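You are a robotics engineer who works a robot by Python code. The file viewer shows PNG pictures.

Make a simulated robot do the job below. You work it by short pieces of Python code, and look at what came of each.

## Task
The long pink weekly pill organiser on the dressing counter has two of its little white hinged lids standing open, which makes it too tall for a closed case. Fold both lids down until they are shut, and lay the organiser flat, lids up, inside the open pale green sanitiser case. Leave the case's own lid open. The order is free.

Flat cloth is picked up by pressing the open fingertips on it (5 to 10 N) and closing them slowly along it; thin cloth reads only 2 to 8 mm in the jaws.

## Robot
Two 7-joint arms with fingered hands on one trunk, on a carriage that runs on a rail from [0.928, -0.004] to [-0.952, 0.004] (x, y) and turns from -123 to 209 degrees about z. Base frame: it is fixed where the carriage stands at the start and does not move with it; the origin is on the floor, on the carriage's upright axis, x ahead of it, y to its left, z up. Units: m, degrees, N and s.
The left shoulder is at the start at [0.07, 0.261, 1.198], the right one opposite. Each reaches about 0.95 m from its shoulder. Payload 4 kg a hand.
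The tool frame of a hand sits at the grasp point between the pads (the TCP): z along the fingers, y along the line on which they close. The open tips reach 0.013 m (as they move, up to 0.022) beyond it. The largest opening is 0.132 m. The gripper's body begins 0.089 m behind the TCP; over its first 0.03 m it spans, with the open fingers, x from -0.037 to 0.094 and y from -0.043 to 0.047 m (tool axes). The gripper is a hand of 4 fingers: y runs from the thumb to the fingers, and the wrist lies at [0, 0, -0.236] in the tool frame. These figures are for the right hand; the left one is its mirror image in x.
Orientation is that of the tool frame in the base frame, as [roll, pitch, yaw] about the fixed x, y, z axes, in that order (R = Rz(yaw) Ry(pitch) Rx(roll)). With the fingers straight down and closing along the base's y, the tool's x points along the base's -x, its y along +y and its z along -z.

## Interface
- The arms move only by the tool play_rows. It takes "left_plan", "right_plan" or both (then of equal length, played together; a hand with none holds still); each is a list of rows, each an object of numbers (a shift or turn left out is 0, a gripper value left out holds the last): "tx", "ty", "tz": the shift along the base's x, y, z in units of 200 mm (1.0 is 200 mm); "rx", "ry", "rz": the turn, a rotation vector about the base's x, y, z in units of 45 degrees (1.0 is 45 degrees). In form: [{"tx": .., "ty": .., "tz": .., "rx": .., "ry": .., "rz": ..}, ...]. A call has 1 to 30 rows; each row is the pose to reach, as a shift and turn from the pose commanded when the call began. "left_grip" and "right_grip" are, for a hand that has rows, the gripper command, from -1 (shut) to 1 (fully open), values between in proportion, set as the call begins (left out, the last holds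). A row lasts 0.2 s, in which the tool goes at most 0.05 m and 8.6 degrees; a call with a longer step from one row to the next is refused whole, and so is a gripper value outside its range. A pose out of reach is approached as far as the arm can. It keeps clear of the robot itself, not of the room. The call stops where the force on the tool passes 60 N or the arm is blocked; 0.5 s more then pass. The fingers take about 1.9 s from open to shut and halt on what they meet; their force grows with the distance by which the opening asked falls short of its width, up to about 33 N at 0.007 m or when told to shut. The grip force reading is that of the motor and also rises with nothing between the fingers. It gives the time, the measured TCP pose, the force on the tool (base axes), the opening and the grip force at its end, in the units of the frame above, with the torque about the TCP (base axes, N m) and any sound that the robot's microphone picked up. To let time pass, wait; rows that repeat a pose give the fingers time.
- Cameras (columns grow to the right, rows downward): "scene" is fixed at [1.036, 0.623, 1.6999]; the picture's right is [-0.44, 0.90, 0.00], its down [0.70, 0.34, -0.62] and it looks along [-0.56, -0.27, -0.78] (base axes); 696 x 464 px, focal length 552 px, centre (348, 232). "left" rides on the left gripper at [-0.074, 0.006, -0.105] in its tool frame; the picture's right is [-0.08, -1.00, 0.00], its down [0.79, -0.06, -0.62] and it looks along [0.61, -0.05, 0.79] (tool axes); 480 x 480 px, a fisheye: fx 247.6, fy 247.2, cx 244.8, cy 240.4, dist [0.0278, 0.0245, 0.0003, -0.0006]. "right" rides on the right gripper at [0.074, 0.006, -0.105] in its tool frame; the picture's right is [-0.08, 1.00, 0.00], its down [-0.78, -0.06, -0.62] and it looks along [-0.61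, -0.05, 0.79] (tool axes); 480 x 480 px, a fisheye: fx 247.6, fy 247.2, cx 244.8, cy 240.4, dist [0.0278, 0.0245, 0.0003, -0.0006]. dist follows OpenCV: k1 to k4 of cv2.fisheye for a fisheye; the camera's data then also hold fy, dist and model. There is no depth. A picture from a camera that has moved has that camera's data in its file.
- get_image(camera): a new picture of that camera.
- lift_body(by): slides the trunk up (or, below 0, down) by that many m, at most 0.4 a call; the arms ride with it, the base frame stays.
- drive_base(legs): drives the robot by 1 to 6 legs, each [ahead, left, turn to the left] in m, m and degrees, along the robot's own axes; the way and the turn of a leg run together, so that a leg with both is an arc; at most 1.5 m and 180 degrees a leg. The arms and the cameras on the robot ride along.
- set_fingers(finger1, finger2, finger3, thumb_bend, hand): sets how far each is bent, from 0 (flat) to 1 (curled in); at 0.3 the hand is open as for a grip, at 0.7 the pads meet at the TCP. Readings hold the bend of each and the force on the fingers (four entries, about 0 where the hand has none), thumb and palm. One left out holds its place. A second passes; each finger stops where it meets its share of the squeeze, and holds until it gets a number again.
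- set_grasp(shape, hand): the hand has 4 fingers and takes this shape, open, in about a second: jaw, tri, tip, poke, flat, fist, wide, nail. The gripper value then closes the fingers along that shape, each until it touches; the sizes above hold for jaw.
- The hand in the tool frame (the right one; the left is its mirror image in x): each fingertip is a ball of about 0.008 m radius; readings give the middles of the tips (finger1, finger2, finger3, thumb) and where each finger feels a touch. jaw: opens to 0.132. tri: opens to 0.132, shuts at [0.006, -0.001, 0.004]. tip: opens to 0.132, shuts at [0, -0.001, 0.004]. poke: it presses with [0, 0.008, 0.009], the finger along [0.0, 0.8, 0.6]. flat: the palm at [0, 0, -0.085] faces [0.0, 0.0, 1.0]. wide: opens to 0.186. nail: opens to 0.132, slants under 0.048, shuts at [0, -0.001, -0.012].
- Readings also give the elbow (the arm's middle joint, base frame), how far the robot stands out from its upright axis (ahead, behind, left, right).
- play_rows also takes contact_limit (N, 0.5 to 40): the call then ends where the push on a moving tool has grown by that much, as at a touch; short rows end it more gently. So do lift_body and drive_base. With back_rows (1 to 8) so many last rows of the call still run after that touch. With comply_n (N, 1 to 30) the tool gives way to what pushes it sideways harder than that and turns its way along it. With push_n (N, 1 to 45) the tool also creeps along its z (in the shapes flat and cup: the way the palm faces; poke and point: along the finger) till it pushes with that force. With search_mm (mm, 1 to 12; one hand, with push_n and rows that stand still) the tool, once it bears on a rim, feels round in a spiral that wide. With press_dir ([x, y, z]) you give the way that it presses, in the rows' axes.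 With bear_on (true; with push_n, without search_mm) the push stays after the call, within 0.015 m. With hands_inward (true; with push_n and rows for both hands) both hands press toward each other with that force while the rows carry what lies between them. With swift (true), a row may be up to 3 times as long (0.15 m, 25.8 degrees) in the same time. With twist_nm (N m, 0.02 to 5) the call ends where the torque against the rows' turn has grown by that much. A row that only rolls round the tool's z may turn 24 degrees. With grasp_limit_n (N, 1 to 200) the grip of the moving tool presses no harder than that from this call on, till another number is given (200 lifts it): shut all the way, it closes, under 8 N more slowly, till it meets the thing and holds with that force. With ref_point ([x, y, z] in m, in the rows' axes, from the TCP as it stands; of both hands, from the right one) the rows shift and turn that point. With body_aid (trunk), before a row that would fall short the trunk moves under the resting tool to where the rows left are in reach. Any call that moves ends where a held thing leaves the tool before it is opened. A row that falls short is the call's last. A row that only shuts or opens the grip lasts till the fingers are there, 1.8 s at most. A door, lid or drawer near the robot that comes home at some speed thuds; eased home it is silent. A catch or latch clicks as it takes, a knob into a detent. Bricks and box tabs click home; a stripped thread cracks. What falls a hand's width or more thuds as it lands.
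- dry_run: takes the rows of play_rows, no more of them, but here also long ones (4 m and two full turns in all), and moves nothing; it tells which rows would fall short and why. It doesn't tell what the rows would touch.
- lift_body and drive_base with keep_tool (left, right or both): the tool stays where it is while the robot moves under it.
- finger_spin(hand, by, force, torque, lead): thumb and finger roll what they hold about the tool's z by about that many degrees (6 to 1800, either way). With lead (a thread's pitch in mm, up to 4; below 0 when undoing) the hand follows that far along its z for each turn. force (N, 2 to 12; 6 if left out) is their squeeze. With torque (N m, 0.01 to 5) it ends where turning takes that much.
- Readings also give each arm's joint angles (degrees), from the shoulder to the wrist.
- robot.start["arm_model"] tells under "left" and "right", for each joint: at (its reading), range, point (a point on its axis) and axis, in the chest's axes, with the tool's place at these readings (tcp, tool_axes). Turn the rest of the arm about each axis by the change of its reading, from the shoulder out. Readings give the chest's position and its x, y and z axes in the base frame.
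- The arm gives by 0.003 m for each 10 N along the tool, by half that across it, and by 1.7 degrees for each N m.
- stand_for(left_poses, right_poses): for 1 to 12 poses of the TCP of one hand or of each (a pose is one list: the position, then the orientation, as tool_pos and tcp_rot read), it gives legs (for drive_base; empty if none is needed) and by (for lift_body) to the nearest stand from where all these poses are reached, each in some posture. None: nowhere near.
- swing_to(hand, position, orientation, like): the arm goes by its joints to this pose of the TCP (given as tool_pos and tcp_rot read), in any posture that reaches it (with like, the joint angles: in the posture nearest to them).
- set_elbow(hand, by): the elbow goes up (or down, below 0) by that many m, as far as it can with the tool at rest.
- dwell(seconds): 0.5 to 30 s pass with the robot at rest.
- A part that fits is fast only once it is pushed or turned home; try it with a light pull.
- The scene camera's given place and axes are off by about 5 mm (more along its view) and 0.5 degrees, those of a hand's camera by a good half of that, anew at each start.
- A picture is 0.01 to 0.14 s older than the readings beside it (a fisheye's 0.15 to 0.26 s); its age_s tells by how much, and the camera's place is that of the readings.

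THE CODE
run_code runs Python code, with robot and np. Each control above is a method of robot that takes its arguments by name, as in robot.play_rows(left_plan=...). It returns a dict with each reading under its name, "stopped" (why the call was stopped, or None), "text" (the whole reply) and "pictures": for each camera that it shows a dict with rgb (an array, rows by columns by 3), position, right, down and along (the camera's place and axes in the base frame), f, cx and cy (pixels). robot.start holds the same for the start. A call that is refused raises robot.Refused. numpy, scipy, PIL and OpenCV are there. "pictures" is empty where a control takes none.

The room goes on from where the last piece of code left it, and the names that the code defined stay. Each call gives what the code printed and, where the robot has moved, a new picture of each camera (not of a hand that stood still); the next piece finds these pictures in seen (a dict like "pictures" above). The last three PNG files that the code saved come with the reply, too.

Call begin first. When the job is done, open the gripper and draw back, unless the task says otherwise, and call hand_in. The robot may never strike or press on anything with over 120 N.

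Request:
begin()

```text
The code runs in /workdir/runs/start0.
t: 0.0
left_tool_pos: [0.409, 0.5578, 1.1459]
left_tcp_rot: [180.0, 0.0, -180.0]
left_force: [0.0, -0.8, 0.0]
left_torque: [-0.02, 0.02, 0.01]
left_width: 0.1319
left_grip_force: 0.0
left_shape: jaw
left_bend: [0.3, 0.3, 0.3, 0.3]
left_finger forces: [0.1, 0.0, 0.0, 0.1, 0.0, 0.1]
left_fingertips: [[-0.0234, 0.0741, 0.0055], [0.0002, 0.0737, 0.0059], [0.0225, 0.0736, 0.0051], [-0.0002, -0.076, 0.0042]]
left_joint angles: [7.8, 113.1, -2.6, 93.4, -66.7, 94.1, -87.9]
left_elbow: [0.0815, 0.6057, 1.3461]
right_tool_pos: [0.632, 0.0117, 1.1911]
right_tcp_rot: [-180.0, 0.0, -180.0]
right_force: [-0.2, 0.5, -0.9]
right_torque: [0.02, -0.02, 0.01]
right_width: 0.1317
right_grip_force: 0.0
right_shape: jaw
right_bend: [0.3, 0.3, 0.3, 0.3]
right_finger forces: [0.0, 0.0, 0.0, 0.1, 0.0, 0.0]
right_fingertips: [[0.0231, 0.0742, 0.005], [0.0, 0.0737, 0.0049], [-0.0226, 0.0735, 0.0045], [0.0001, -0.0747, 0.0039]]
right_joint angles: [101.8, -0.2, -67.5, 65.2, 91.8, -115.2, -21.8]
right_elbow: [0.4323, -0.232, 1.2868]
trunk travel left (down, up): [-0.675, 0.265]
robot x, y, heading: [0.0015, 0.0016, -0.1]
stands out: [1.138, 1.163, 0.692, 0.327]
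chest position: [-0.0011, -0.0, 1.1973]
chest axes: [[1.0, 0.0, 0.0], [0.0, 1.0, 0.0], [0.0, 0.0, 1.0]]
at 0 s; pictures: scene, right, left
```

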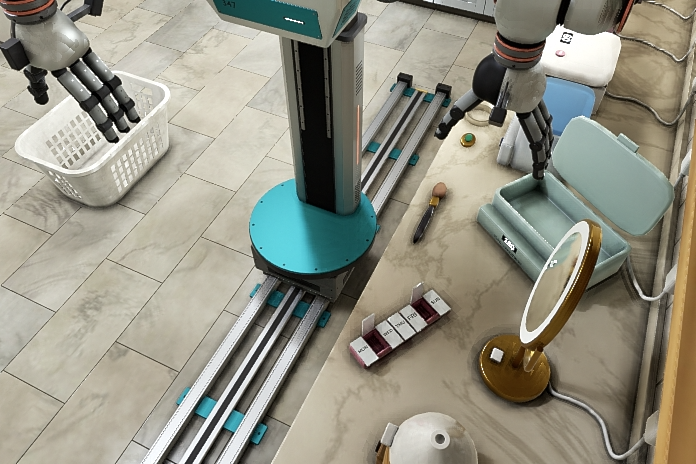

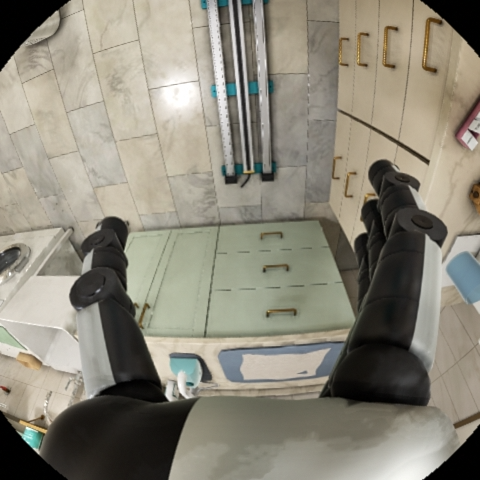

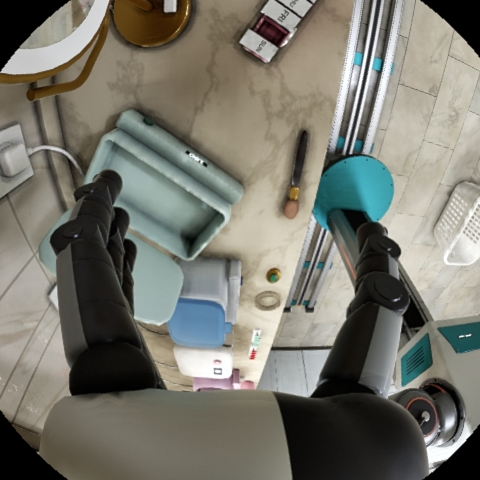

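```python
import numpy as np, cv2
from PIL import Image
print(robot.start.keys())
for k,v in robot.start['pictures'].items():
    print(k,{a:b for a,b in v.items() if a!='rgb'})
print(robot.start['arm_model'])
def crop(p,box,s,name):
    im=Image.fromarray(p['rgb']).crop(box)
    im=im.resize((im.width*s,im.height*s),Image.BICUBIC); im.save(name)
P=robot.start['pictures']
crop(P['scene'],(330,260,470,390),7,'a.png')
crop(P['scene'],(450,90,696,330),4,'b.png')
crop(P['left'],(0,0,340,340),3,'c.png')
```

```text
dict_keys(['stopped', 'text', 't', 'left_tool_pos', 'left_tcp_rot', 'left_force', 'left_torque', 'left_width', 'left_grip_force', 'left_shape', 'left_bend', 'left_finger forces', 'left_fingertips', 'left_joint angles', 'left_elbow', 'right_tool_pos', 'right_tcp_rot', 'right_force', 'right_torque', 'right_width', 'right_grip_force', 'right_shape', 'right_bend', 'right_finger forces', 'right_fingertips', 'right_joint angles', 'right_elbow', 'trunk travel left (down, up)', 'robot x, y, heading', 'stands out', 'chest position', 'chest axes', 'pictures', 'arm_model'])
scene {'position': array([1.036 , 0.623 , 1.6999]), 'right': array([-0.4357,  0.9001,  0.    ]), 'down': array([ 0.7045,  0.341 , -0.6224]), 'along': array([-0.5602, -0.2711, -0.7827]), 'f': 551.6, 'cx': 348.0, 'cy': 232.0, 'age_s': 0.031}
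right {'position': array([0.5605, 0.0173, 1.2943]), 'right': array([0.0763, 0.9971, 0.    ]), 'down': array([ 0.7854, -0.0601,  0.616 ]), 'along': array([ 0.6143, -0.0469, -0.7877]), 'f': 247.6, 'cx': 244.8, 'cy': 240.4, 'fy': 247.2, 'dist': array([ 0.0278,  0.0245,  0.0003, -0.0006]), 'model': 'fisheye', 'age_s': 0.215}
left {'position': array([0.4829, 0.5616, 1.2507]), 'right': array([ 0.0769, -0.9971, -0.0023]), 'down': array([-0.7849, -0.0618,  0.6165]), 'along': array([-0.6148, -0.0456, -0.7874]), 'f': 247.6, 'cx': 244.8, 'cy': 240.4, 'fy': 247.2, 'dist': array([ 0.0278,  0.0245,  0.0003, -0.0006]), 'model': 'fisheye', 'age_s': 0.205}
{'left': {'at': [7.84, 113.15, -2.62, 93.42, -66.74, 94.07, -87.86], 'range': [[-66.0, 170.0], [-23.0, 147.0], [-147.0, 147.0], [2.0, 144.0], [-164.0, 164.0], [-115.0, 115.0], [-172.0, 172.0]], 'point': [[0.07, 0.1879, 0.0], [0.07, 0.261, 0.0], [0.064, 0.3638, 0.0435], [0.0812, 0.6042, 0.1481], [0.1868, 0.629, 0.168], [0.4083, 0.556, 0.1839], [0.4084, 0.5561, 0.1289]], 'axis': [[0.0, -1.0, 0.0], [0.9906, 0.0, 0.1365], [0.0536, -0.9195, -0.3894], [0.08, 0.3927, -0.9162], [-0.9968, 0.037, -0.0712], [0.037, 0.9993, 0.0005], [-0.0002, -0.0005, 1.0]], 'slides': [False, False, False, False, False, False, False], 'tcp': [0.4084, 0.5561, -0.0524], 'tool_axes': [[-1.0, -0.0004, -0.0002], [-0.0004, 1.0, 0.0005], [0.0002, 0.0005, -1.0]]}, 'right': {'at': [101.8, -0.23, -67.49, 65.16, 91.8, -115.17, -21.85], 'range': [[-66.0, 170.0], [-23.0, 147.0], [-147.0, 147.0], [2.0, 144.0], [-164.0, 164.0], [-115.0, 115.0], [-172.0, 172.0]], 'point': [[0.07, -0.188, 0.0], [0.07, -0.2611, 0.0], [0.1794, -0.2606, 0.0229], [0.4322, -0.2306, 0.0879], [0.4967, -0.1538, 0.1338], [0.6325, 0.0108, 0.2293], [0.6325, 0.0108, 0.1743]], 'axis': [[0.0, -1.0, 0.0], [0.2045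, 0.0, -0.9789], [0.9789, 0.0041, 0.2045], [-0.1874, -0.3828, 0.9046], [0.3369, 0.84, 0.4252], [0.9281, -0.3722, 0.0], [0.0, 0.0, -1.0]], 'slides': [False, False, False, False, False, False, False], 'tcp': [0.6325, 0.0108, -0.0071], 'tool_axes': [[-1.0, 0.0, 0.0], [0.0, 1.0, 0.0], [0.0, 0.0, -1.0]]}}
at 0 s; pictures: a.png, b.png, c.png
```

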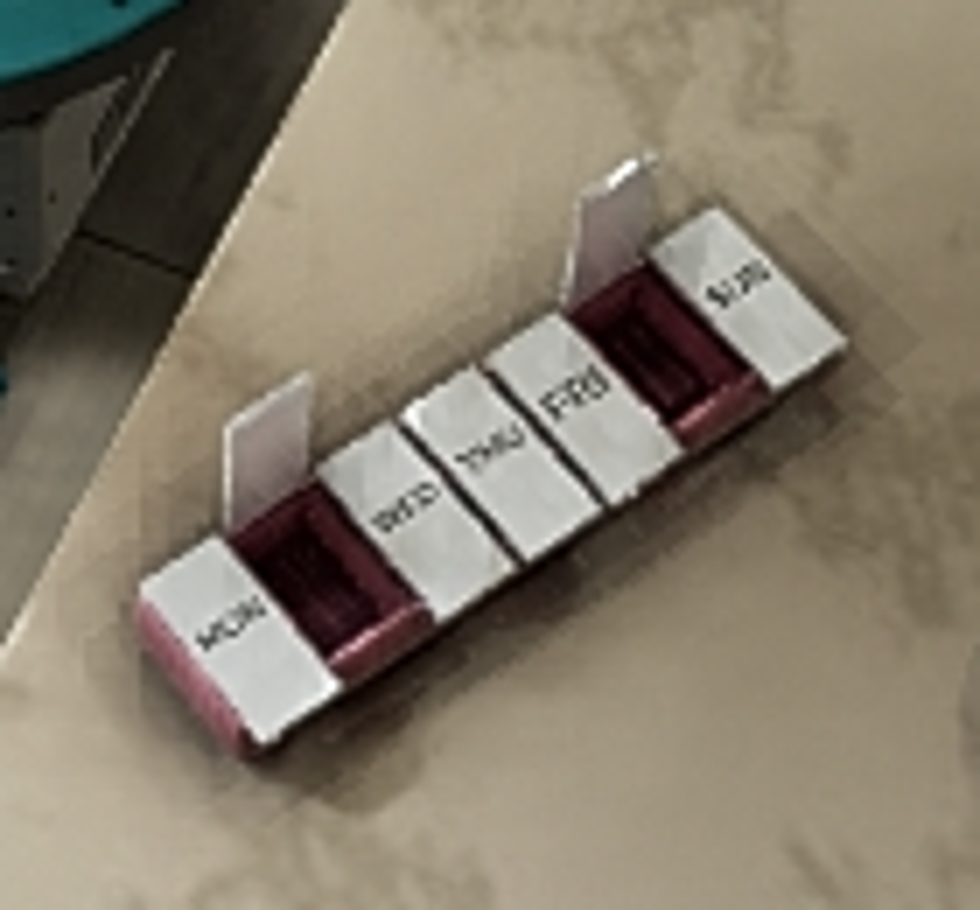

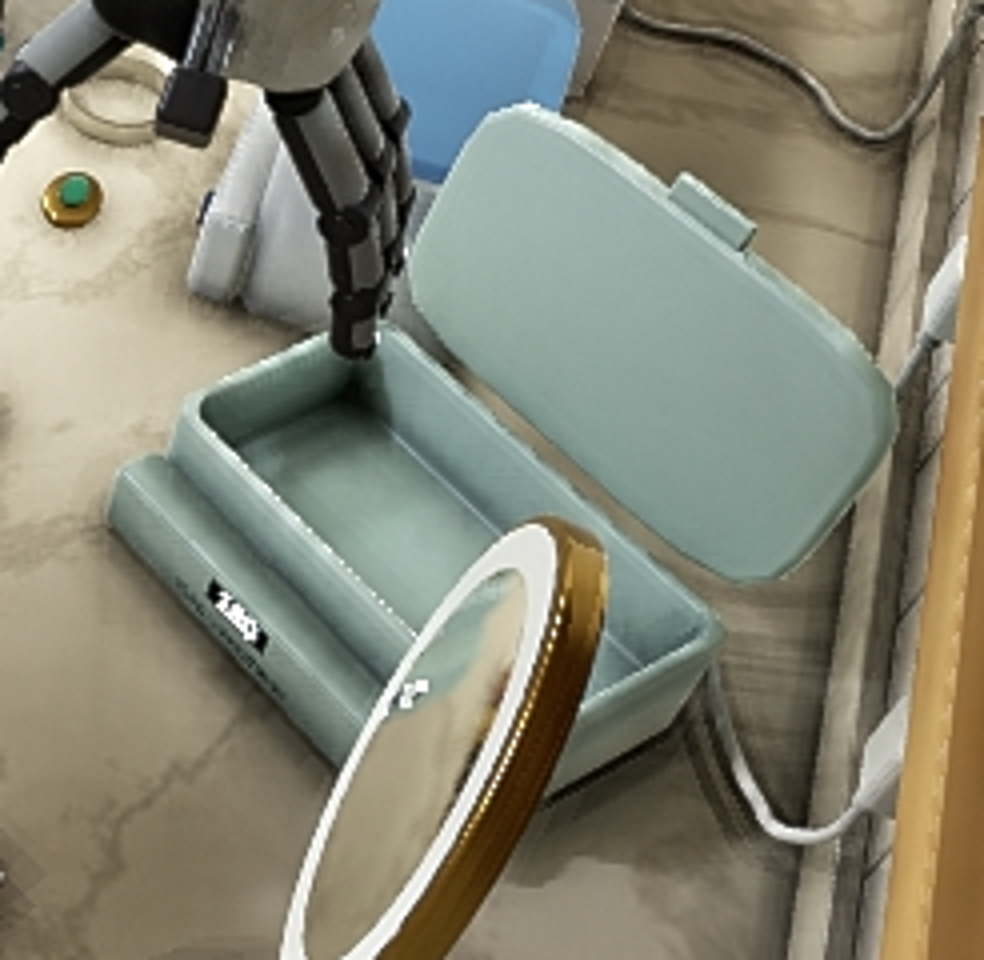

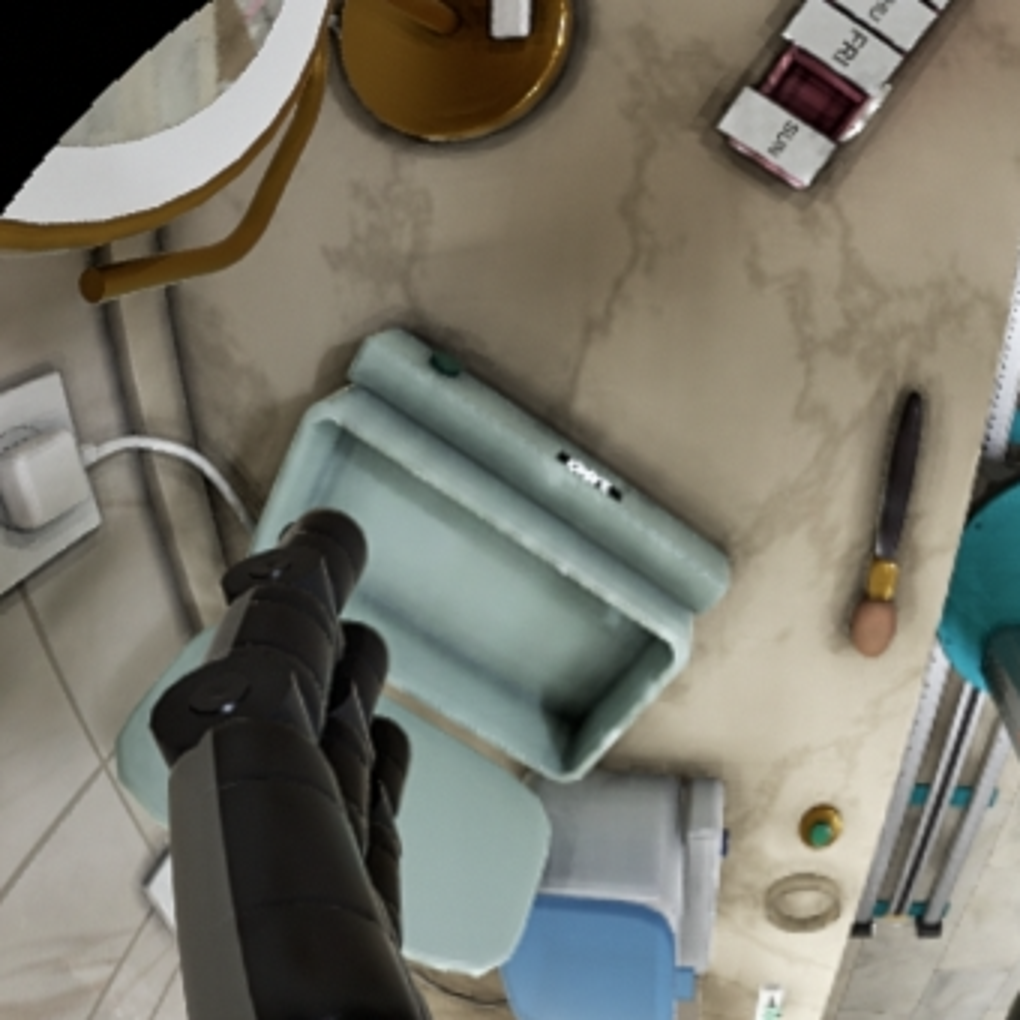

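```python
from scipy.spatial.transform import Rotation as Rot
def ray(p,u,v):
    if p.get('model')=='fisheye':
        x=(u-p['cx'])/p['f']; y=(v-p['cy'])/p['fy']
        td=np.hypot(x,y); k=p['dist']; t=td
        for _ in range(20):
            f=t*(1+k[0]*t**2+k[1]*t**4+k[2]*t**6+k[3]*t**8)-td
            df=1+3*k[0]*t**2+5*k[1]*t**4+7*k[2]*t**6+9*k[3]*t**8
            t-=f/df
        s=np.sin(t)/max(td,1e-9)
        d=np.array([x*s,y*s,np.cos(t)])
    else:
        d=np.array([(u-p['cx'])/p['f'],(v-p['cy'])/p['f'],1.0])
    w=d[0]*np.array(p['right'])+d[1]*np.array(p['down'])+d[2]*np.array(p['along'])
    return np.array(p['position']),w/np.linalg.norm(w)
def proj(p,X):
    d=np.array(X)-p['position']; c=np.array([d@p['right'],d@p['down'],d@p['along']])
    if p.get('model')=='fisheye':
        r=np.hypot(c[0],c[1]); t=np.arctan2(r,c[2]); k=p['dist']
        td=t*(1+k[0]*t**2+k[1]*t**4+k[2]*t**6+k[3]*t**8)
        return np.array([p['cx']+p['f']*td*c[0]/max(r,1e-9),p['cy']+p['fy']*td*c[1]/max(r,1e-9)])
    return np.array([p['cx']+p['f']*c[0]/c[2],p['cy']+p['f']*c[1]/c[2]])
def tri(rays):
    A=np.zeros((3,3));b=np.zeros(3)
    for o,d in rays:
        M=np.eye(3)-np.outer(d,d);A+=M;b+=M@o
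    X=np.linalg.solve(A,b)
    return X,[float(np.linalg.norm(np.cross(X-o,d))) for o,d in rays]
def onz(r,z):
    o,d=r; return o+d*(z-o[2])/d[2]
def uc(x,y,box,s): return (box[0]+(x+0.5)/s-0.5,box[1]+(y+0.5)/s-0.5)
np.set_printoptions(precision=4,suppress=True)
S0=P['scene'];L0=P['left']
A=lambda x,y: ray(S0,*uc(x,y,(330,260),7))
B=lambda x,y: ray(S0,*uc(x,y,(450,90),4))
C=lambda x,y: ray(L0,*uc(x,y,(0,0),3))
for n,a,c in [('sun hinge outer',(718,208),(800,186)),('sun front outer',(848,345),(720,127)),('sun front inner',(778,392),(750,87)),('sun hinge inner',(650,255),(836,147)),('fri front sat',(683,452),(781,36))]:
    print(n,tri([A(*a),C(*c)]))
for n,a,c in [('case inner front-left',(203,405),(675,650)),('case inner back left',(375,335),(568,768)),('ring',(75,188),(821,833)),('disp',(237,617),(590,477)),('floor back left',(352,392),(562,722))]:
    print(n,tri([B(*a),C(*c)]))
```

```text
sun hinge outer (array([0.5021, 0.5315, 0.8826]), [0.003388690604802201, 0.0033886906048023057])
sun front outer (array([0.5258, 0.5714, 0.8835]), [0.001020101740655182, 0.0010201017406552015])
sun front inner (array([0.5451, 0.5602, 0.8826]), [0.0006816213272789115, 0.000681621327279013])
sun hinge inner (array([0.5219, 0.5192, 0.8817]), [0.0014990605312222437, 0.0014990605312223929])
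fri front sat (array([0.57  , 0.547 , 0.8819]), [0.0024502664064063318, 0.0024502664064062745])
case inner front-left (array([0.2927, 0.5754, 0.9539]), [0.0009716709453487598, 0.0009716709453488853])
case inner back left (array([0.2033, 0.6351, 0.9439]), [7.977570092725417e-05, 7.977570092752143e-05])
ring (array([0.0524, 0.4569, 0.8417]), [0.004358535962721326, 0.004358535962721412])
disp (array([0.3568, 0.6235, 0.8967]), [0.0019527713646146653, 0.0019527713646145825])
floor back left (array([0.2319, 0.6361, 0.9348]), [0.002951479614701624, 0.0029514796147017152])
at 0 s; pictures: none, as the robot has not moved
```

```python
for n,a in [('mon hinge outer',(138,588)),('mon front outer',(255,742)),('sun hinge outer',(718,208)),('sun front outer',(848,345)),('tue h1',(228,535)),('tue h2',(312,475)),('sat h1',(565,310)),('sat h2',(645,260))]:
    print(n,onz(A(*a),0.882))
for n,uv,z in [('mirror base',(515,368),0.87),('mirror button',(497,354),0.88),('edge1',(300,410),0.855),('edge2',(440,140),0.855),('humid top',(440,438),1.0),('humid top',(440,438),0.95),('wall',(635,440),0.855),('wall',(675,200),0.855)]:
    print(n,onz(ray(S0,*uv),z))
print(tri([ray(S0,497,354),C(510,15)]))
for z in (1.05,1.1,1.15,1.2): print(z,onz(ray(S0,588,222),z),onz(ray(S0,555,283),z),onz(C(92,285),z))
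crop(S0,(360,200,696,464),3,'a.png')
```

```text
mon hinge outer [0.6591 0.4429 0.882 ]
mon front outer [0.6822 0.4835 0.882 ]
sun hinge outer [0.5017 0.528  0.882 ]
sun front outer [0.525  0.5703 0.882 ]
tue h1 [0.6375 0.456  0.882 ]
tue h2 [0.6144 0.4673 0.882 ]
sat h1 [0.5459 0.5046 0.882 ]
sat h2 [0.5239 0.5171 0.882 ]
mirror base [0.5764 0.6988 0.87  ]
mirror button [0.5709 0.6653 0.88  ]
edge1 [0.7826 0.4174 0.855 ]
edge2 [0.1021 0.4017 0.855 ]
humid top [0.7811 0.6274 1.    ]
humid top [0.7628 0.6277 0.95  ]
wall [0.6031 0.8936 0.855 ]
wall [0.0635 0.8977 0.855 ]
(array([0.5755, 0.6654, 0.8885]), [0.0006032669841311955, 0.0006032669841312179])
1.05 [0.3936 0.7193 1.05  ] [0.5266 0.699  1.05  ] [0.4783 0.7564 1.05  ]
1.1 [0.443  0.7119 1.1   ] [0.5658 0.6931 1.1   ] [0.4794 0.7079 1.1   ]
1.15 [0.4924 0.7045 1.15  ] [0.605  0.6873 1.15  ] [0.4806 0.6594 1.15  ]
1.2 [0.5418 0.6971 1.2   ] [0.6442 0.6814 1.2   ] [0.4817 0.6108 1.2   ]
at 0 s; pictures: a.png
```

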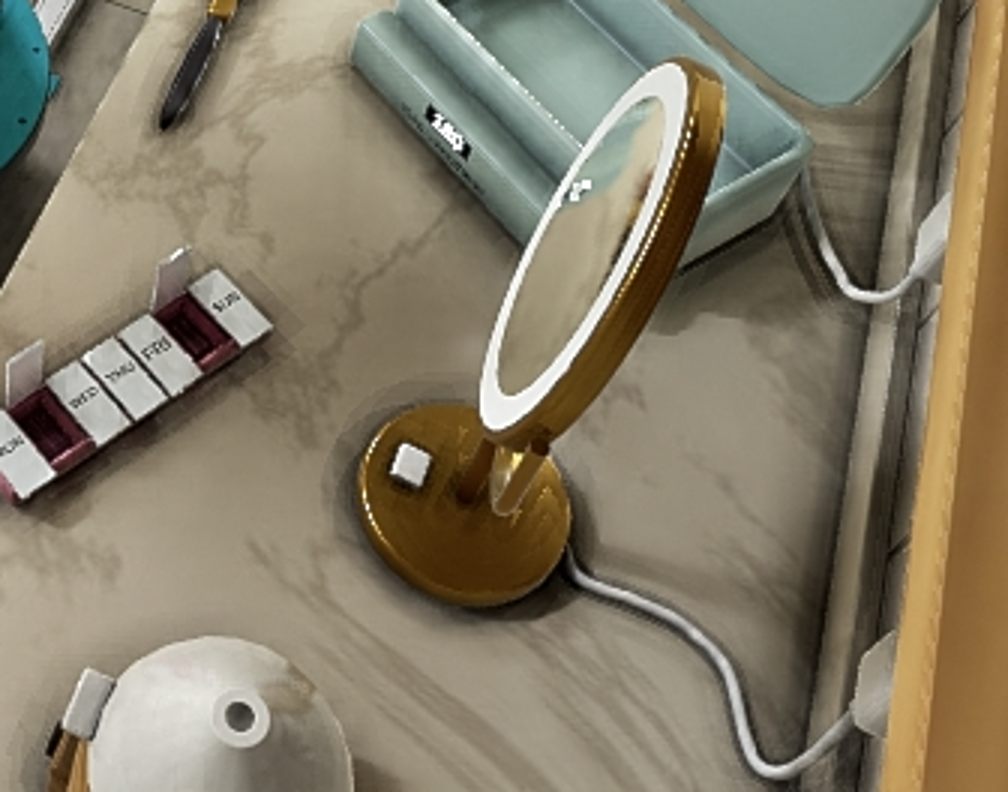

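```python
last=robot.start
def Rm(rpy): return Rot.from_euler('xyz',rpy,degrees=True)
cmd={'left':(np.array(last['left_tool_pos']),Rm(last['left_tcp_rot'])),'right':(np.array(last['right_tool_pos']),Rm(last['right_tcp_rot']))}
def state(r,h='left'):
    return np.array(r[h+'_tool_pos']),Rm(r[h+'_tcp_rot'])
def mkrows(p0,R0,wps,step=0.03,ang=6.0):
    rows=[];pp,Rp=p0,R0
    for p,R in wps:
        p=np.array(p,float) if p is not None else pp; R=R if R is not None else Rp
        dr=(R*Rp.inv()).as_rotvec()
        n=max(1,int(np.ceil(max(np.linalg.norm(p-pp)/step,np.degrees(np.linalg.norm(dr))/ang)-1e-9)))
        for i in range(1,n+1):
            q=pp+(p-pp)*i/n; Q=Rot.from_rotvec(dr*i/n)*Rp
            t=(q-p0)/0.2; rv=np.degrees((Q*R0.inv()).as_rotvec())/45
            rows.append(dict(tx=float(t[0]),ty=float(t[1]),tz=float(t[2]),rx=float(rv[0]),ry=float(rv[1]),rz=float(rv[2])))
        pp,Rp=p,R
    return rows
def show(r,h='left'):
    print('stopped:',r['stopped'],'| t',r.get('t'))
    for k in ('tool_pos','tcp_rot','force','torque','width','grip_force','finger forces','joint angles','elbow'):
        print(' ',k,r.get(h+'_'+k))
    for k in r:
        if 'sound' in k or 'touch' in k: print(' ',k,r[k])
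def go(wps,h='left',step=0.03,ang=6.0,hold=0,quiet=False,**kw):
    global last
    p0,R0=state(last,h)
    rows=mkrows(p0,R0,wps,step,ang)
    rows+= [rows[-1]]*hold
    r=robot.play_rows(**{h+'_plan':rows},**kw)
    last=r
    if not quiet: show(r,h)
    return r
def dry(wps,h='left',step=0.05,ang=8.5):
    p0,R0=state(last,h)
    rows=mkrows(p0,R0,wps,step,ang)
    r=robot.dry_run(**{h+'_plan':rows}); print(r['text'])
r=go([([0.45,0.47,1.146],None),([0.60,0.46,1.08],None)])
print(r['text'])
```

```text
stopped: None | t 2.5
  tool_pos [0.6004, 0.4594, 1.0803]
  tcp_rot [180.0, -0.2, 180.0]
  force [-0.1, 0.9, -0.2]
  torque [0.0, -0.02, 0.0]
  width 0.132
  grip_force 0.1
  finger forces [0.0, 0.0, 0.1, 0.0, 0.0, 0.0]
  joint angles [-42.4, 136.3, 20.8, 72.2, -47.9, 74.9, -88.0]
  elbow [0.2796, 0.5098, 1.3843]
t: 2.5
left_tool_pos: [0.6004, 0.4594, 1.0803]
left_tcp_rot: [180.0, -0.2, 180.0]
left_force: [-0.1, 0.9, -0.2]
left_torque: [0.0, -0.02, 0.0]
left_width: 0.132
left_grip_force: 0.1
left_shape: jaw
left_bend: [0.3, 0.3, 0.3, 0.3]
left_finger forces: [0.0, 0.0, 0.1, 0.0, 0.0, 0.0]
left_fingertips: [[-0.0234, 0.0741, 0.0055], [0.0002, 0.0737, 0.0059], [0.0225, 0.0736, 0.0051], [-0.0002, -0.076, 0.0042]]
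left_joint angles: [-42.4, 136.3, 20.8, 72.2, -47.9, 74.9, -88.0]
left_elbow: [0.2796, 0.5098, 1.3843]
right_tool_pos: [0.6329, 0.012, 1.1917]
right_tcp_rot: [-180.0, 0.0, -180.0]
right_force: [-0.1, -0.8, 0.8]
right_torque: [-0.02, 0.01, 0.01]
right_width: 0.1317
right_grip_force: 0.1
right_shape: jaw
right_bend: [0.3, 0.3, 0.3, 0.3]
right_finger forces: [0.0, 0.0, 0.1, 0.1, 0.0, 0.0]
right_fingertips: [[0.0231, 0.0742, 0.005], [0.0, 0.0737, 0.0049], [-0.0226, 0.0735, 0.0045], [0.0001, -0.0747, 0.0039]]
right_joint angles: [101.8, -0.2, -67.5, 65.1, 91.8, -115.2, -21.9]
right_elbow: [0.4323, -0.232, 1.2868]
left joints allow a turn about the tool's z of: [90.0, -270.0]
trunk travel left (down, up): [-0.675, 0.265]
robot x, y, heading: [0.0016, 0.0016, -0.1]
stands out: [1.138, 1.163, 0.596, 0.327]
chest position: [-0.0006, 0.0001, 1.1973]
chest axes: [[1.0, 0.0001, -0.0004], [-0.0001, 1.0, -0.0001], [0.0004, 0.0001, 1.0]]
at 2 s; pictures: scene, left
```

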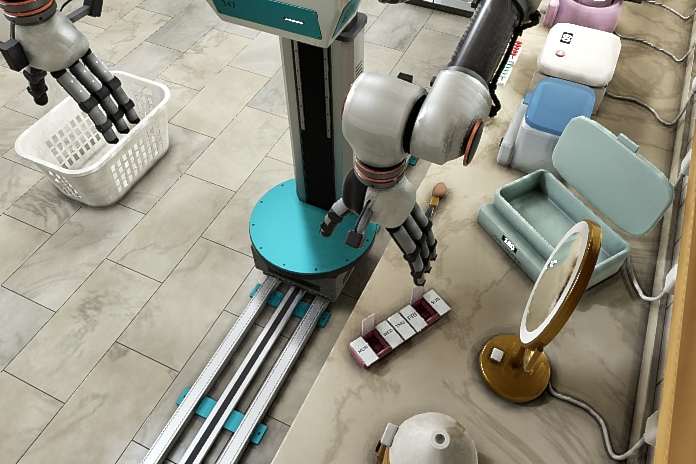

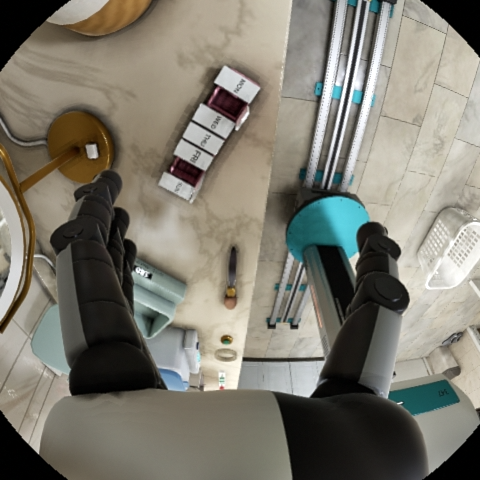

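```python
L1=seen['left'];S1=seen['scene']
crop(L1,(140,50,280,220),6,'a.png')
r=go([([0.60,0.455,1.0],Rm([180,0,151.3]))])
L2=robot.get_image(camera='left')['pictures']['left']
crop(L2,(100,20,380,300),4,'b.png')
```

```text
stopped: None | t 4.0
  tool_pos [0.5997, 0.4532, 0.9984]
  tcp_rot [179.9, 0.1, 151.2]
  force [-0.4, -0.5, -0.7]
  torque [-0.02, -0.02, 0.03]
  width 0.132
  grip_force 0.0
  finger forces [0.1, 0.1, 0.1, 0.0, 0.0, 0.1]
  joint angles [-50.3, 133.1, 24.3, 75.5, -53.5, 67.1, -113.1]
  elbow [0.2921, 0.5226, 1.3458]
at 4 s; pictures: scene, left, a.png, b.png
```

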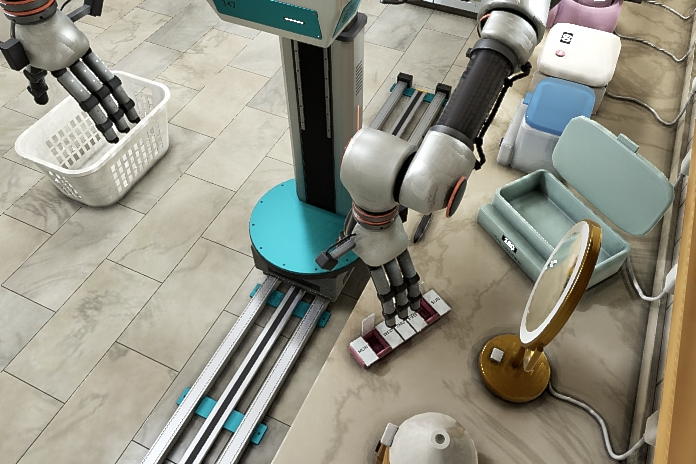

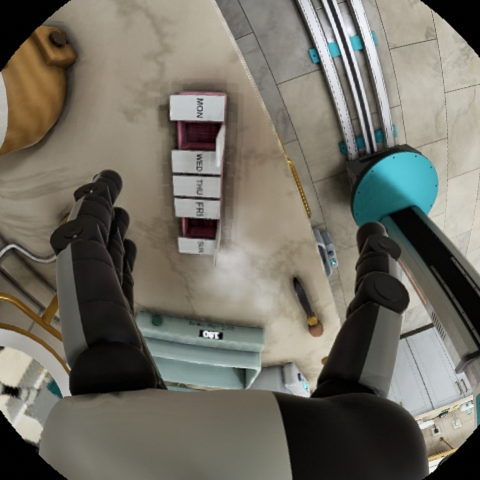

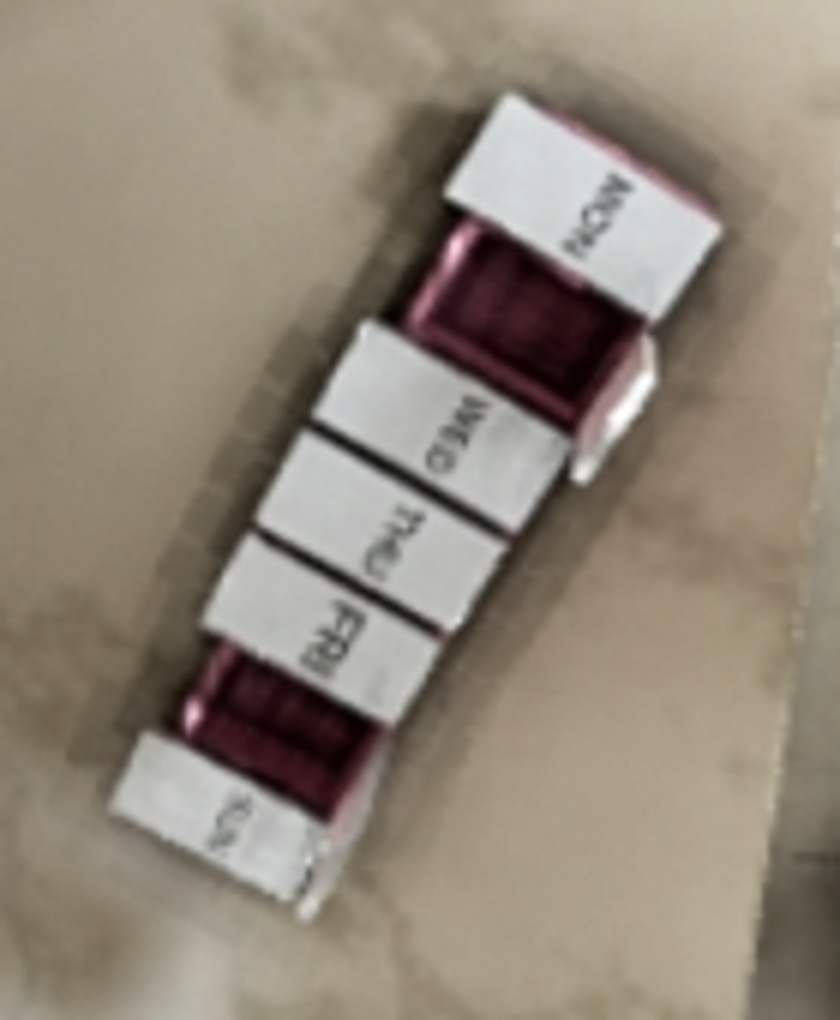

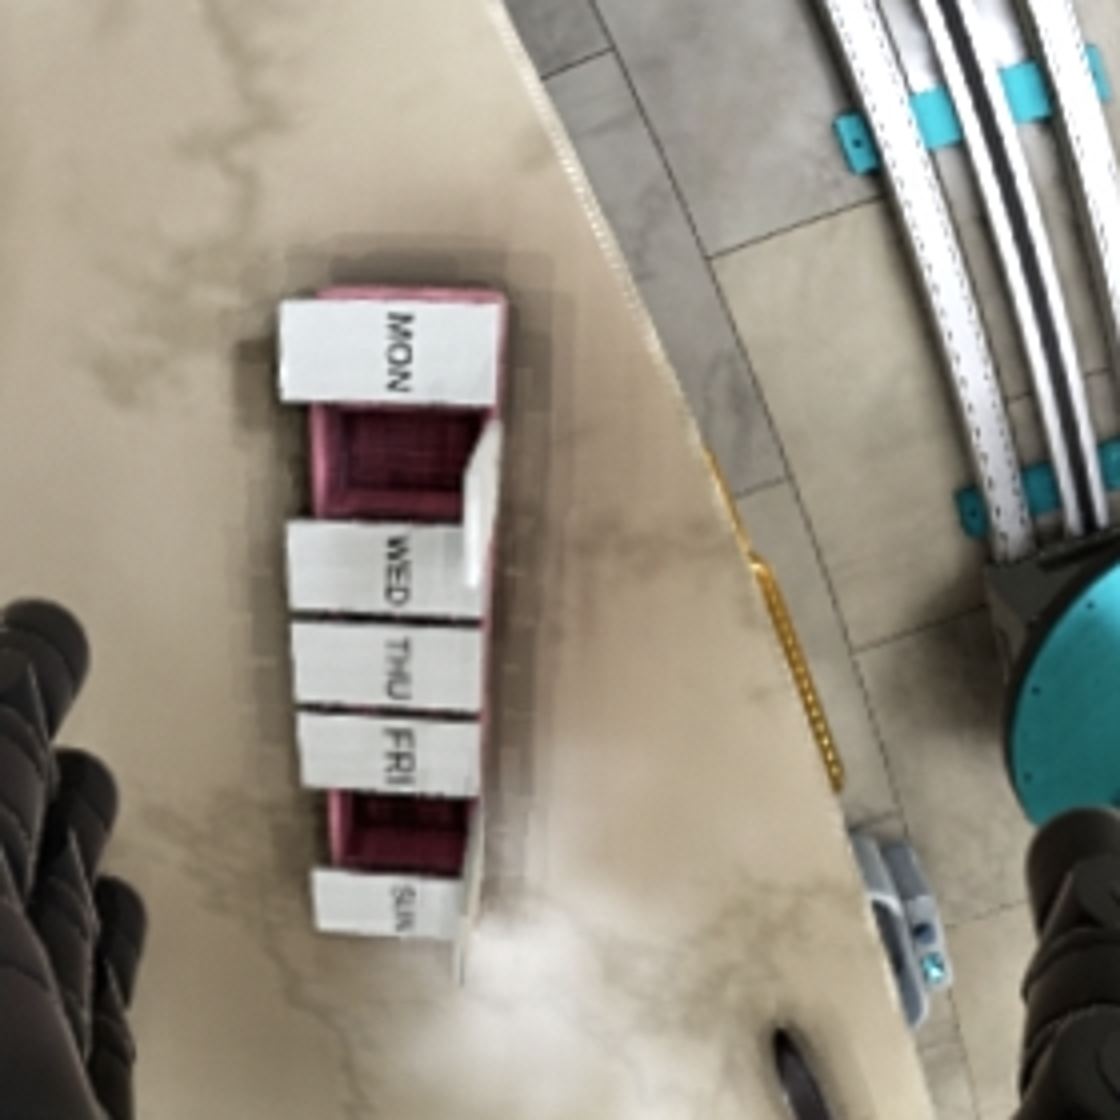

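```python
D=lambda x,y: ray(L1,*uc(x,y,(140,50),6))
E=lambda x,y: ray(L2,*uc(x,y,(100,20),4))
pts={
'mon h o':[A(138,588),D(722,228),E(500,303)],
'mon f o':[A(255,742),D(510,93),E(279,299)],
'mon f i':[A(342,684),D(445,192),E(280,401)],
'wed f t':[A(436,622),D(366,320),E(287,520)],
'fri f s':[A(683,452),D(203,628),E(302,787)],
'sun f i':[A(778,392),D(146,733),E(312,868)],
'sun f o':[A(848,345),D(109,806),E(317,932)],
'fri h s':[A(560,312),D(392,724),E(476,797)],
'tue top m':[A(224,424),D(652,376),E(472,478)],
'tue top w':[A(308,372),D(578,482),E(472,590)],
'sat top s':[A(652,155),D(306,916),E(456,982)],
}
X={}
for n,rs in pts.items():
    X[n],e=tri(rs); x2,e2=tri(rs[1:]); print(n,X[n],np.round(e,4),x2,np.round(e2,4))
```

```text
mon h o [0.6602 0.445  0.8869] [0.0015 0.0011 0.0016] [0.6602 0.4453 0.8992] [0.0003 0.0003]
mon f o [0.6828 0.4855 0.887 ] [0.0019 0.0011 0.0016] [0.6817 0.4845 0.8961] [0.0002 0.0002]
mon f i [0.6631 0.4967 0.889 ] [0.0005 0.0008 0.0008] [0.6631 0.4952 0.8958] [0.0002 0.0002]
wed f t [0.6386 0.5102 0.8877] [0.0011 0.0011 0.0006] [0.6384 0.51   0.8898] [0.0007 0.0007]
fri f s [0.5748 0.545  0.8895] [0.0005 0.0019 0.002 ] [0.5763 0.5434 0.8929] [0.0018 0.0018]
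sun f i [0.549  0.5597 0.8867] [0.0012 0.0014 0.0025] [0.5493 0.5598 0.8859] [0.002 0.002]
sun f o [0.5303 0.5703 0.8878] [0.0014 0.0013 0.0018] [0.5331 0.5681 0.8915] [0.0012 0.0012]
fri h s [0.5538 0.5046 0.8911] [0.0014 0.0011 0.0016] [0.5555 0.5037 0.8931] [0.0011 0.0011]
tue top m [0.6385 0.4565 0.9388] [0.0023 0.0013 0.0016] [0.6386 0.4568 0.9448] [0.0005 0.0005]
tue top w [0.6195 0.467  0.9385] [0.0007 0.0009 0.0005] [0.6192 0.4672 0.9386] [0.0006 0.0006]
sat top s [0.5327 0.5154 0.9364] [0.0021 0.0015 0.0033] [0.5337 0.5154 0.9359] [0.0024 0.0024]
at 4 s; pictures: none, as the robot has not moved
```

```python
r=robot.set_grasp(shape='poke',hand='left'); last=r; print(r['text'])
S=robot.get_image(camera='scene')['pictures']['scene']
crop(S,(300,180,480,380),5,'a.png')
```

```text
t: 5.6
left_tool_pos: [0.5997, 0.4532, 0.9989]
left_tcp_rot: [179.8, 0.3, 151.4]
left_force: [-0.7, 0.7, 0.4]
left_torque: [-0.01, 0.0, -0.03]
left_width: 0.0
left_grip_force: 0.0
left_shape: poke
left_bend: [0.81, 0.79, 0.81, 0.87]
left_finger forces: [0.0, 0.0, 0.0, 0.1, 0.0, 0.0]
left_fingertips: [[-0.0236, 0.0098, -0.0317], [0.0001, 0.011, -0.0292], [0.0226, 0.0104, -0.0325], [-0.0006, 0.0044, 0.0041]]
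left_joint angles: [-50.3, 133.1, 24.3, 75.5, -53.5, 67.1, -113.0]
left_elbow: [0.2905, 0.5274, 1.3452]
right_tool_pos: [0.6324, 0.0119, 1.192]
right_tcp_rot: [-180.0, 0.0, -180.0]
right_force: [0.0, 0.1, -0.6]
right_torque: [0.01, -0.02, 0.01]
right_width: 0.1317
right_grip_force: 0.0
right_shape: jaw
right_bend: [0.3, 0.3, 0.3, 0.3]
right_finger forces: [0.1, 0.0, 0.0, 0.0, 0.0, 0.0]
right_fingertips: [[0.0231, 0.0742, 0.005], [0.0, 0.0737, 0.0049], [-0.0226, 0.0735, 0.0045], [0.0001, -0.0747, 0.0039]]
right_joint angles: [101.8, -0.2, -67.5, 65.2, 91.8, -115.2, -21.8]
right_elbow: [0.4323, -0.232, 1.2868]
trunk travel left (down, up): [-0.675, 0.265]
robot x, y, heading: [0.0015, 0.0016, -0.1]
stands out: [1.138, 1.163, 0.603, 0.327]
chest position: [-0.0011, -0.0, 1.1973]
chest axes: [[1.0, 0.0, 0.0], [0.0, 1.0, 0.0], [0.0, 0.0, 1.0]]
at 6 s; pictures: scene, left, a.png
```

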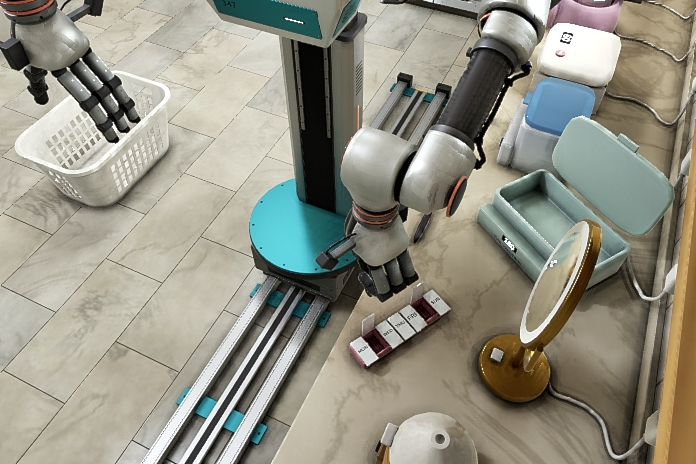

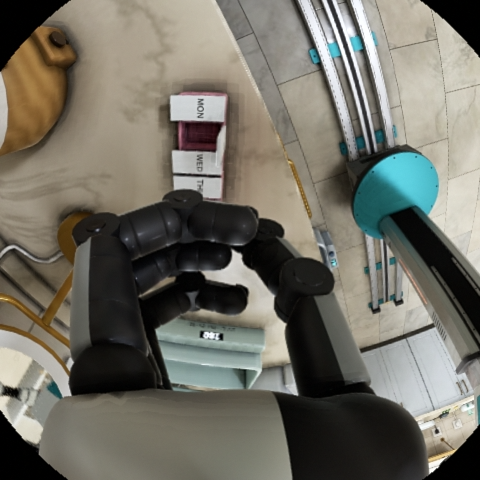

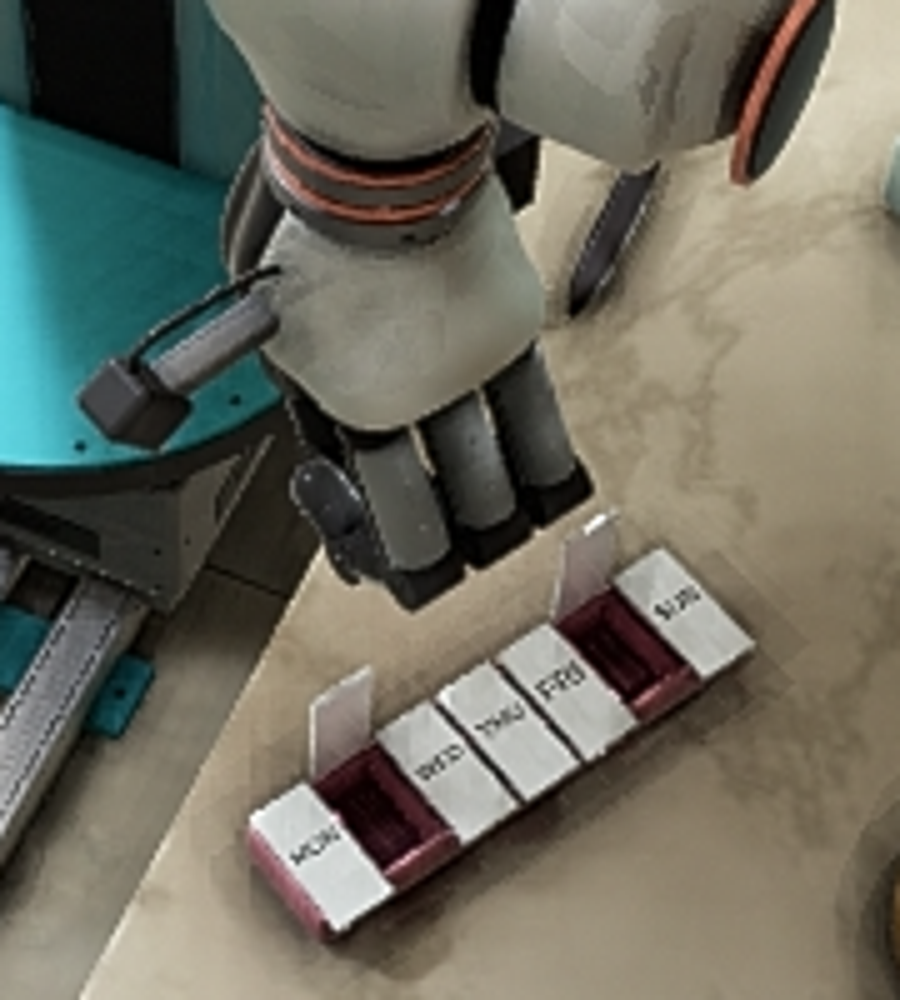

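```python
yaw=150.7
U=np.array([np.cos(np.radians(yaw)),np.sin(np.radians(yaw)),0]); F=np.array([U[1],-U[0],0]); Z=np.array([0,0,1.])
R0=Rm([180,0,yaw]); print(R0.as_matrix(),F)
tipo=np.array([-0.0003,0.0044,0.0041])
HT=np.array([0.629,0.4618,0.887]); HS=np.array([0.5415,0.511,0.887])
def tp(H,f,z): return H+f*F+z*Z-R0.apply(tipo)
r=go([(tp(HT,-0.03,0.09),R0),(tp(HT,-0.03,0.04),R0),(tp(HT,-0.02,0.04),R0)],step=0.015)
def look(sb=(320,240,480,400),lb=(140,120,340,320)):
    global S,L
    S=robot.get_image(camera='scene')['pictures']['scene']; L=robot.get_image(camera='left')['pictures']['left']
    crop(S,sb,6,'a.png'); crop(L,lb,5,'b.png')
look()
```

```text
[[-0.8721  0.4894  0.    ]
 [ 0.4894  0.8721  0.    ]
 [ 0.      0.     -1.    ]] [0.4894 0.8721 0.    ]
stopped: None | t 7.6
  tool_pos [0.6174, 0.4409, 0.9301]
  tcp_rot [-179.6, 0.0, 150.9]
  force [-0.5, 0.0, 0.4]
  torque [0.03, 0.0, 0.02]
  width 0.0
  grip_force 0.2
  finger forces [0.1, 0.1, 0.1, 0.0, 0.0, 0.0]
  joint angles [-60.0, 135.9, 25.6, 72.1, -51.7, 60.8, -113.9]
  elbow [0.3234, 0.5104, 1.3128]
at 8 s; pictures: scene, left, a.png, b.png
```

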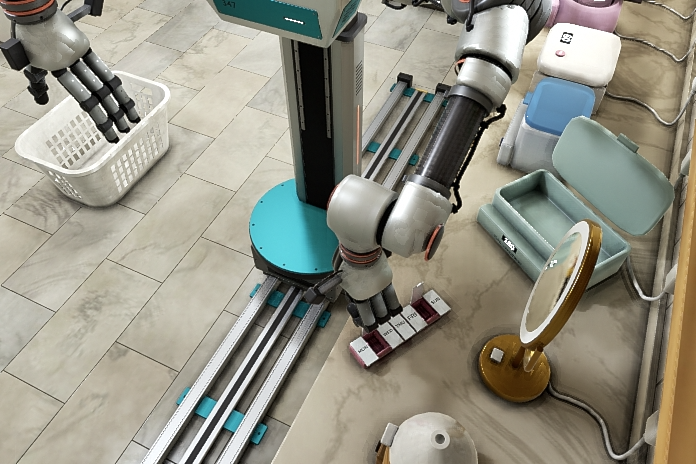

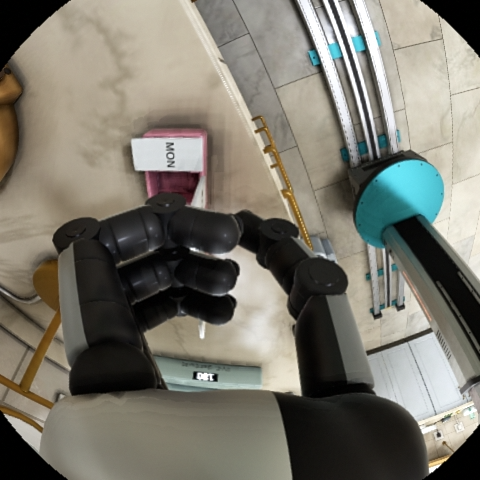

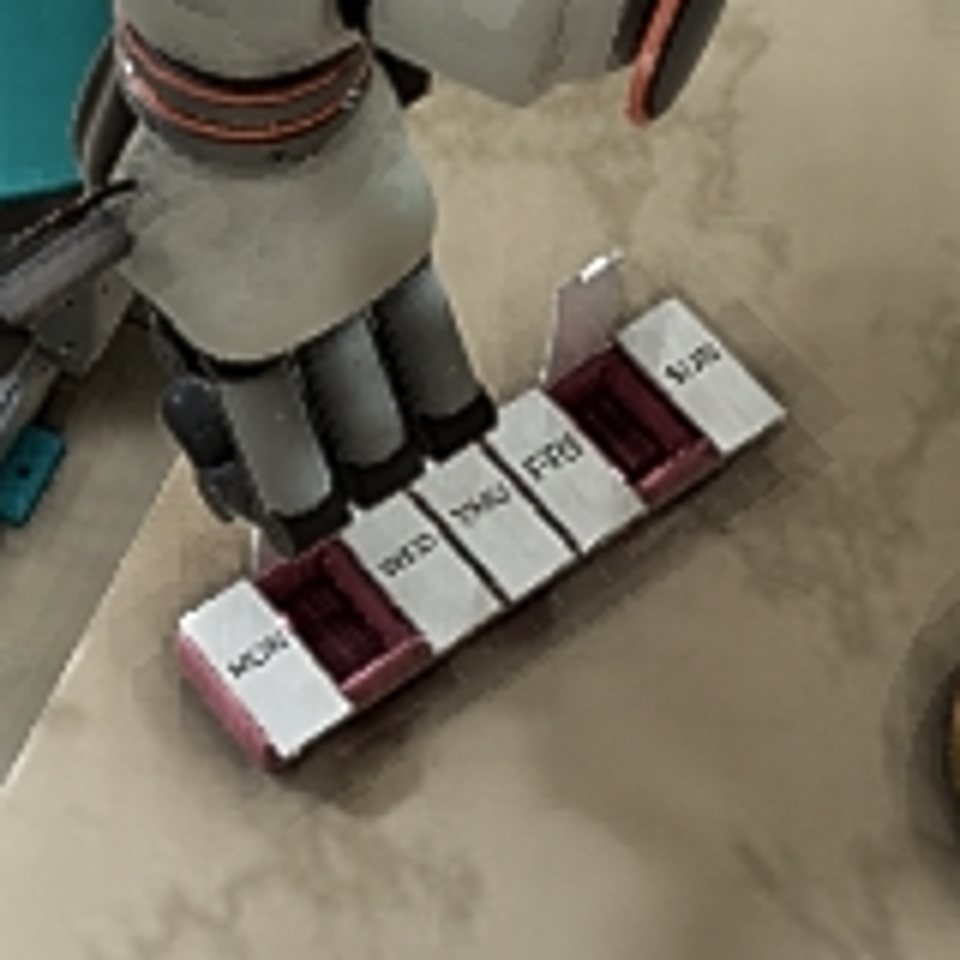

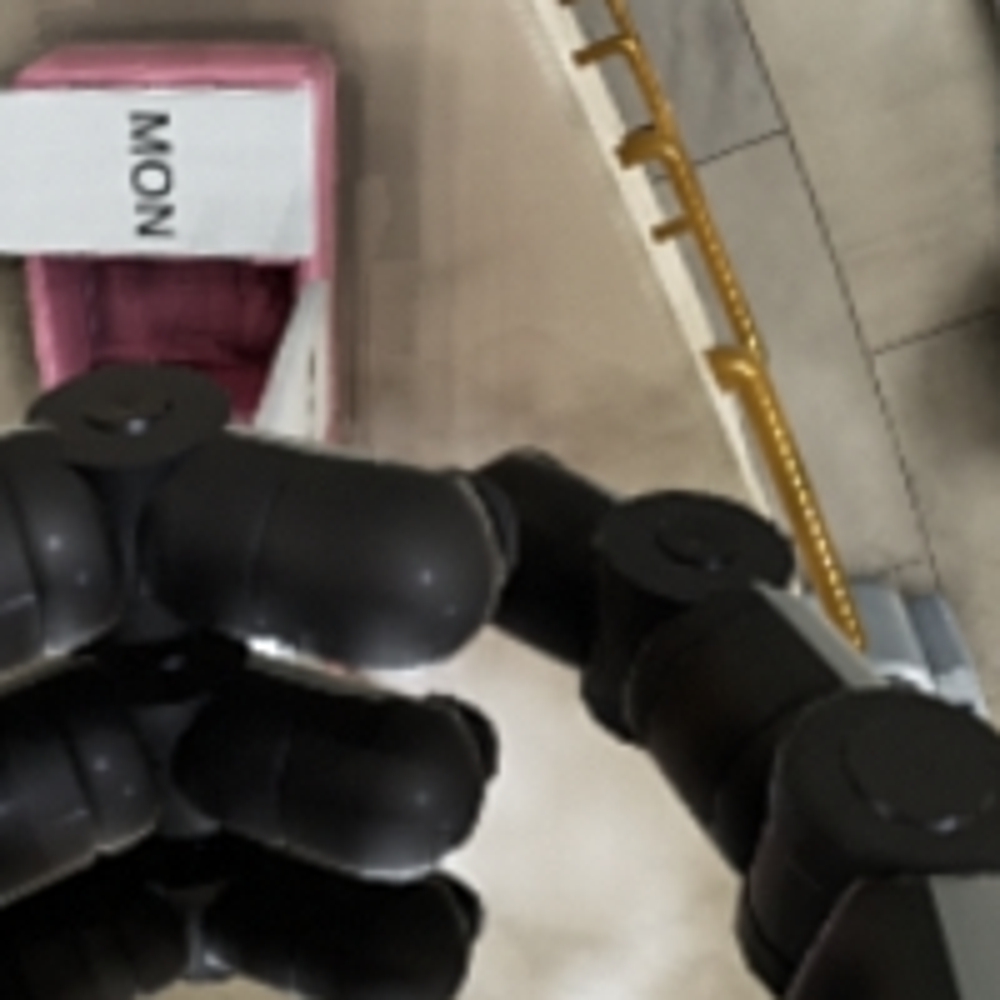

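```python
def arc(H,th,rr=0.038,off=0.009):
    t=np.radians(th); return tp(H,rr*np.cos(t)-off*np.sin(t),rr*np.sin(t)+off*np.cos(t))
r=go([(arc(HT,t),R0) for t in (95,90,85,80,75,70,65,60)],step=0.004,contact_limit=4)
print(r['left_fingertips'])
look(lb=(100,100,300,300))
```

```text
stopped: None | t 9.9
  tool_pos [0.6305, 0.4702, 0.9294]
  tcp_rot [179.6, 0.0, 150.4]
  force [-0.9, 0.0, 0.3]
  torque [0.0, 0.0, 0.05]
  width 0.0
  grip_force 0.1
  finger forces [0.0, 0.0, 0.0, 0.0, 0.1, 0.0]
  joint angles [-62.4, 136.0, 26.0, 66.0, -50.3, 62.4, -119.1]
  elbow [0.3277, 0.5094, 1.3003]
[[-0.0225, 0.0111, -0.0326], [0.0002, 0.0109, -0.0321], [0.0225, 0.011, -0.0327], [-0.0002, -0.0001, 0.0042]]
at 10 s; pictures: scene, left, a.png, b.png
```

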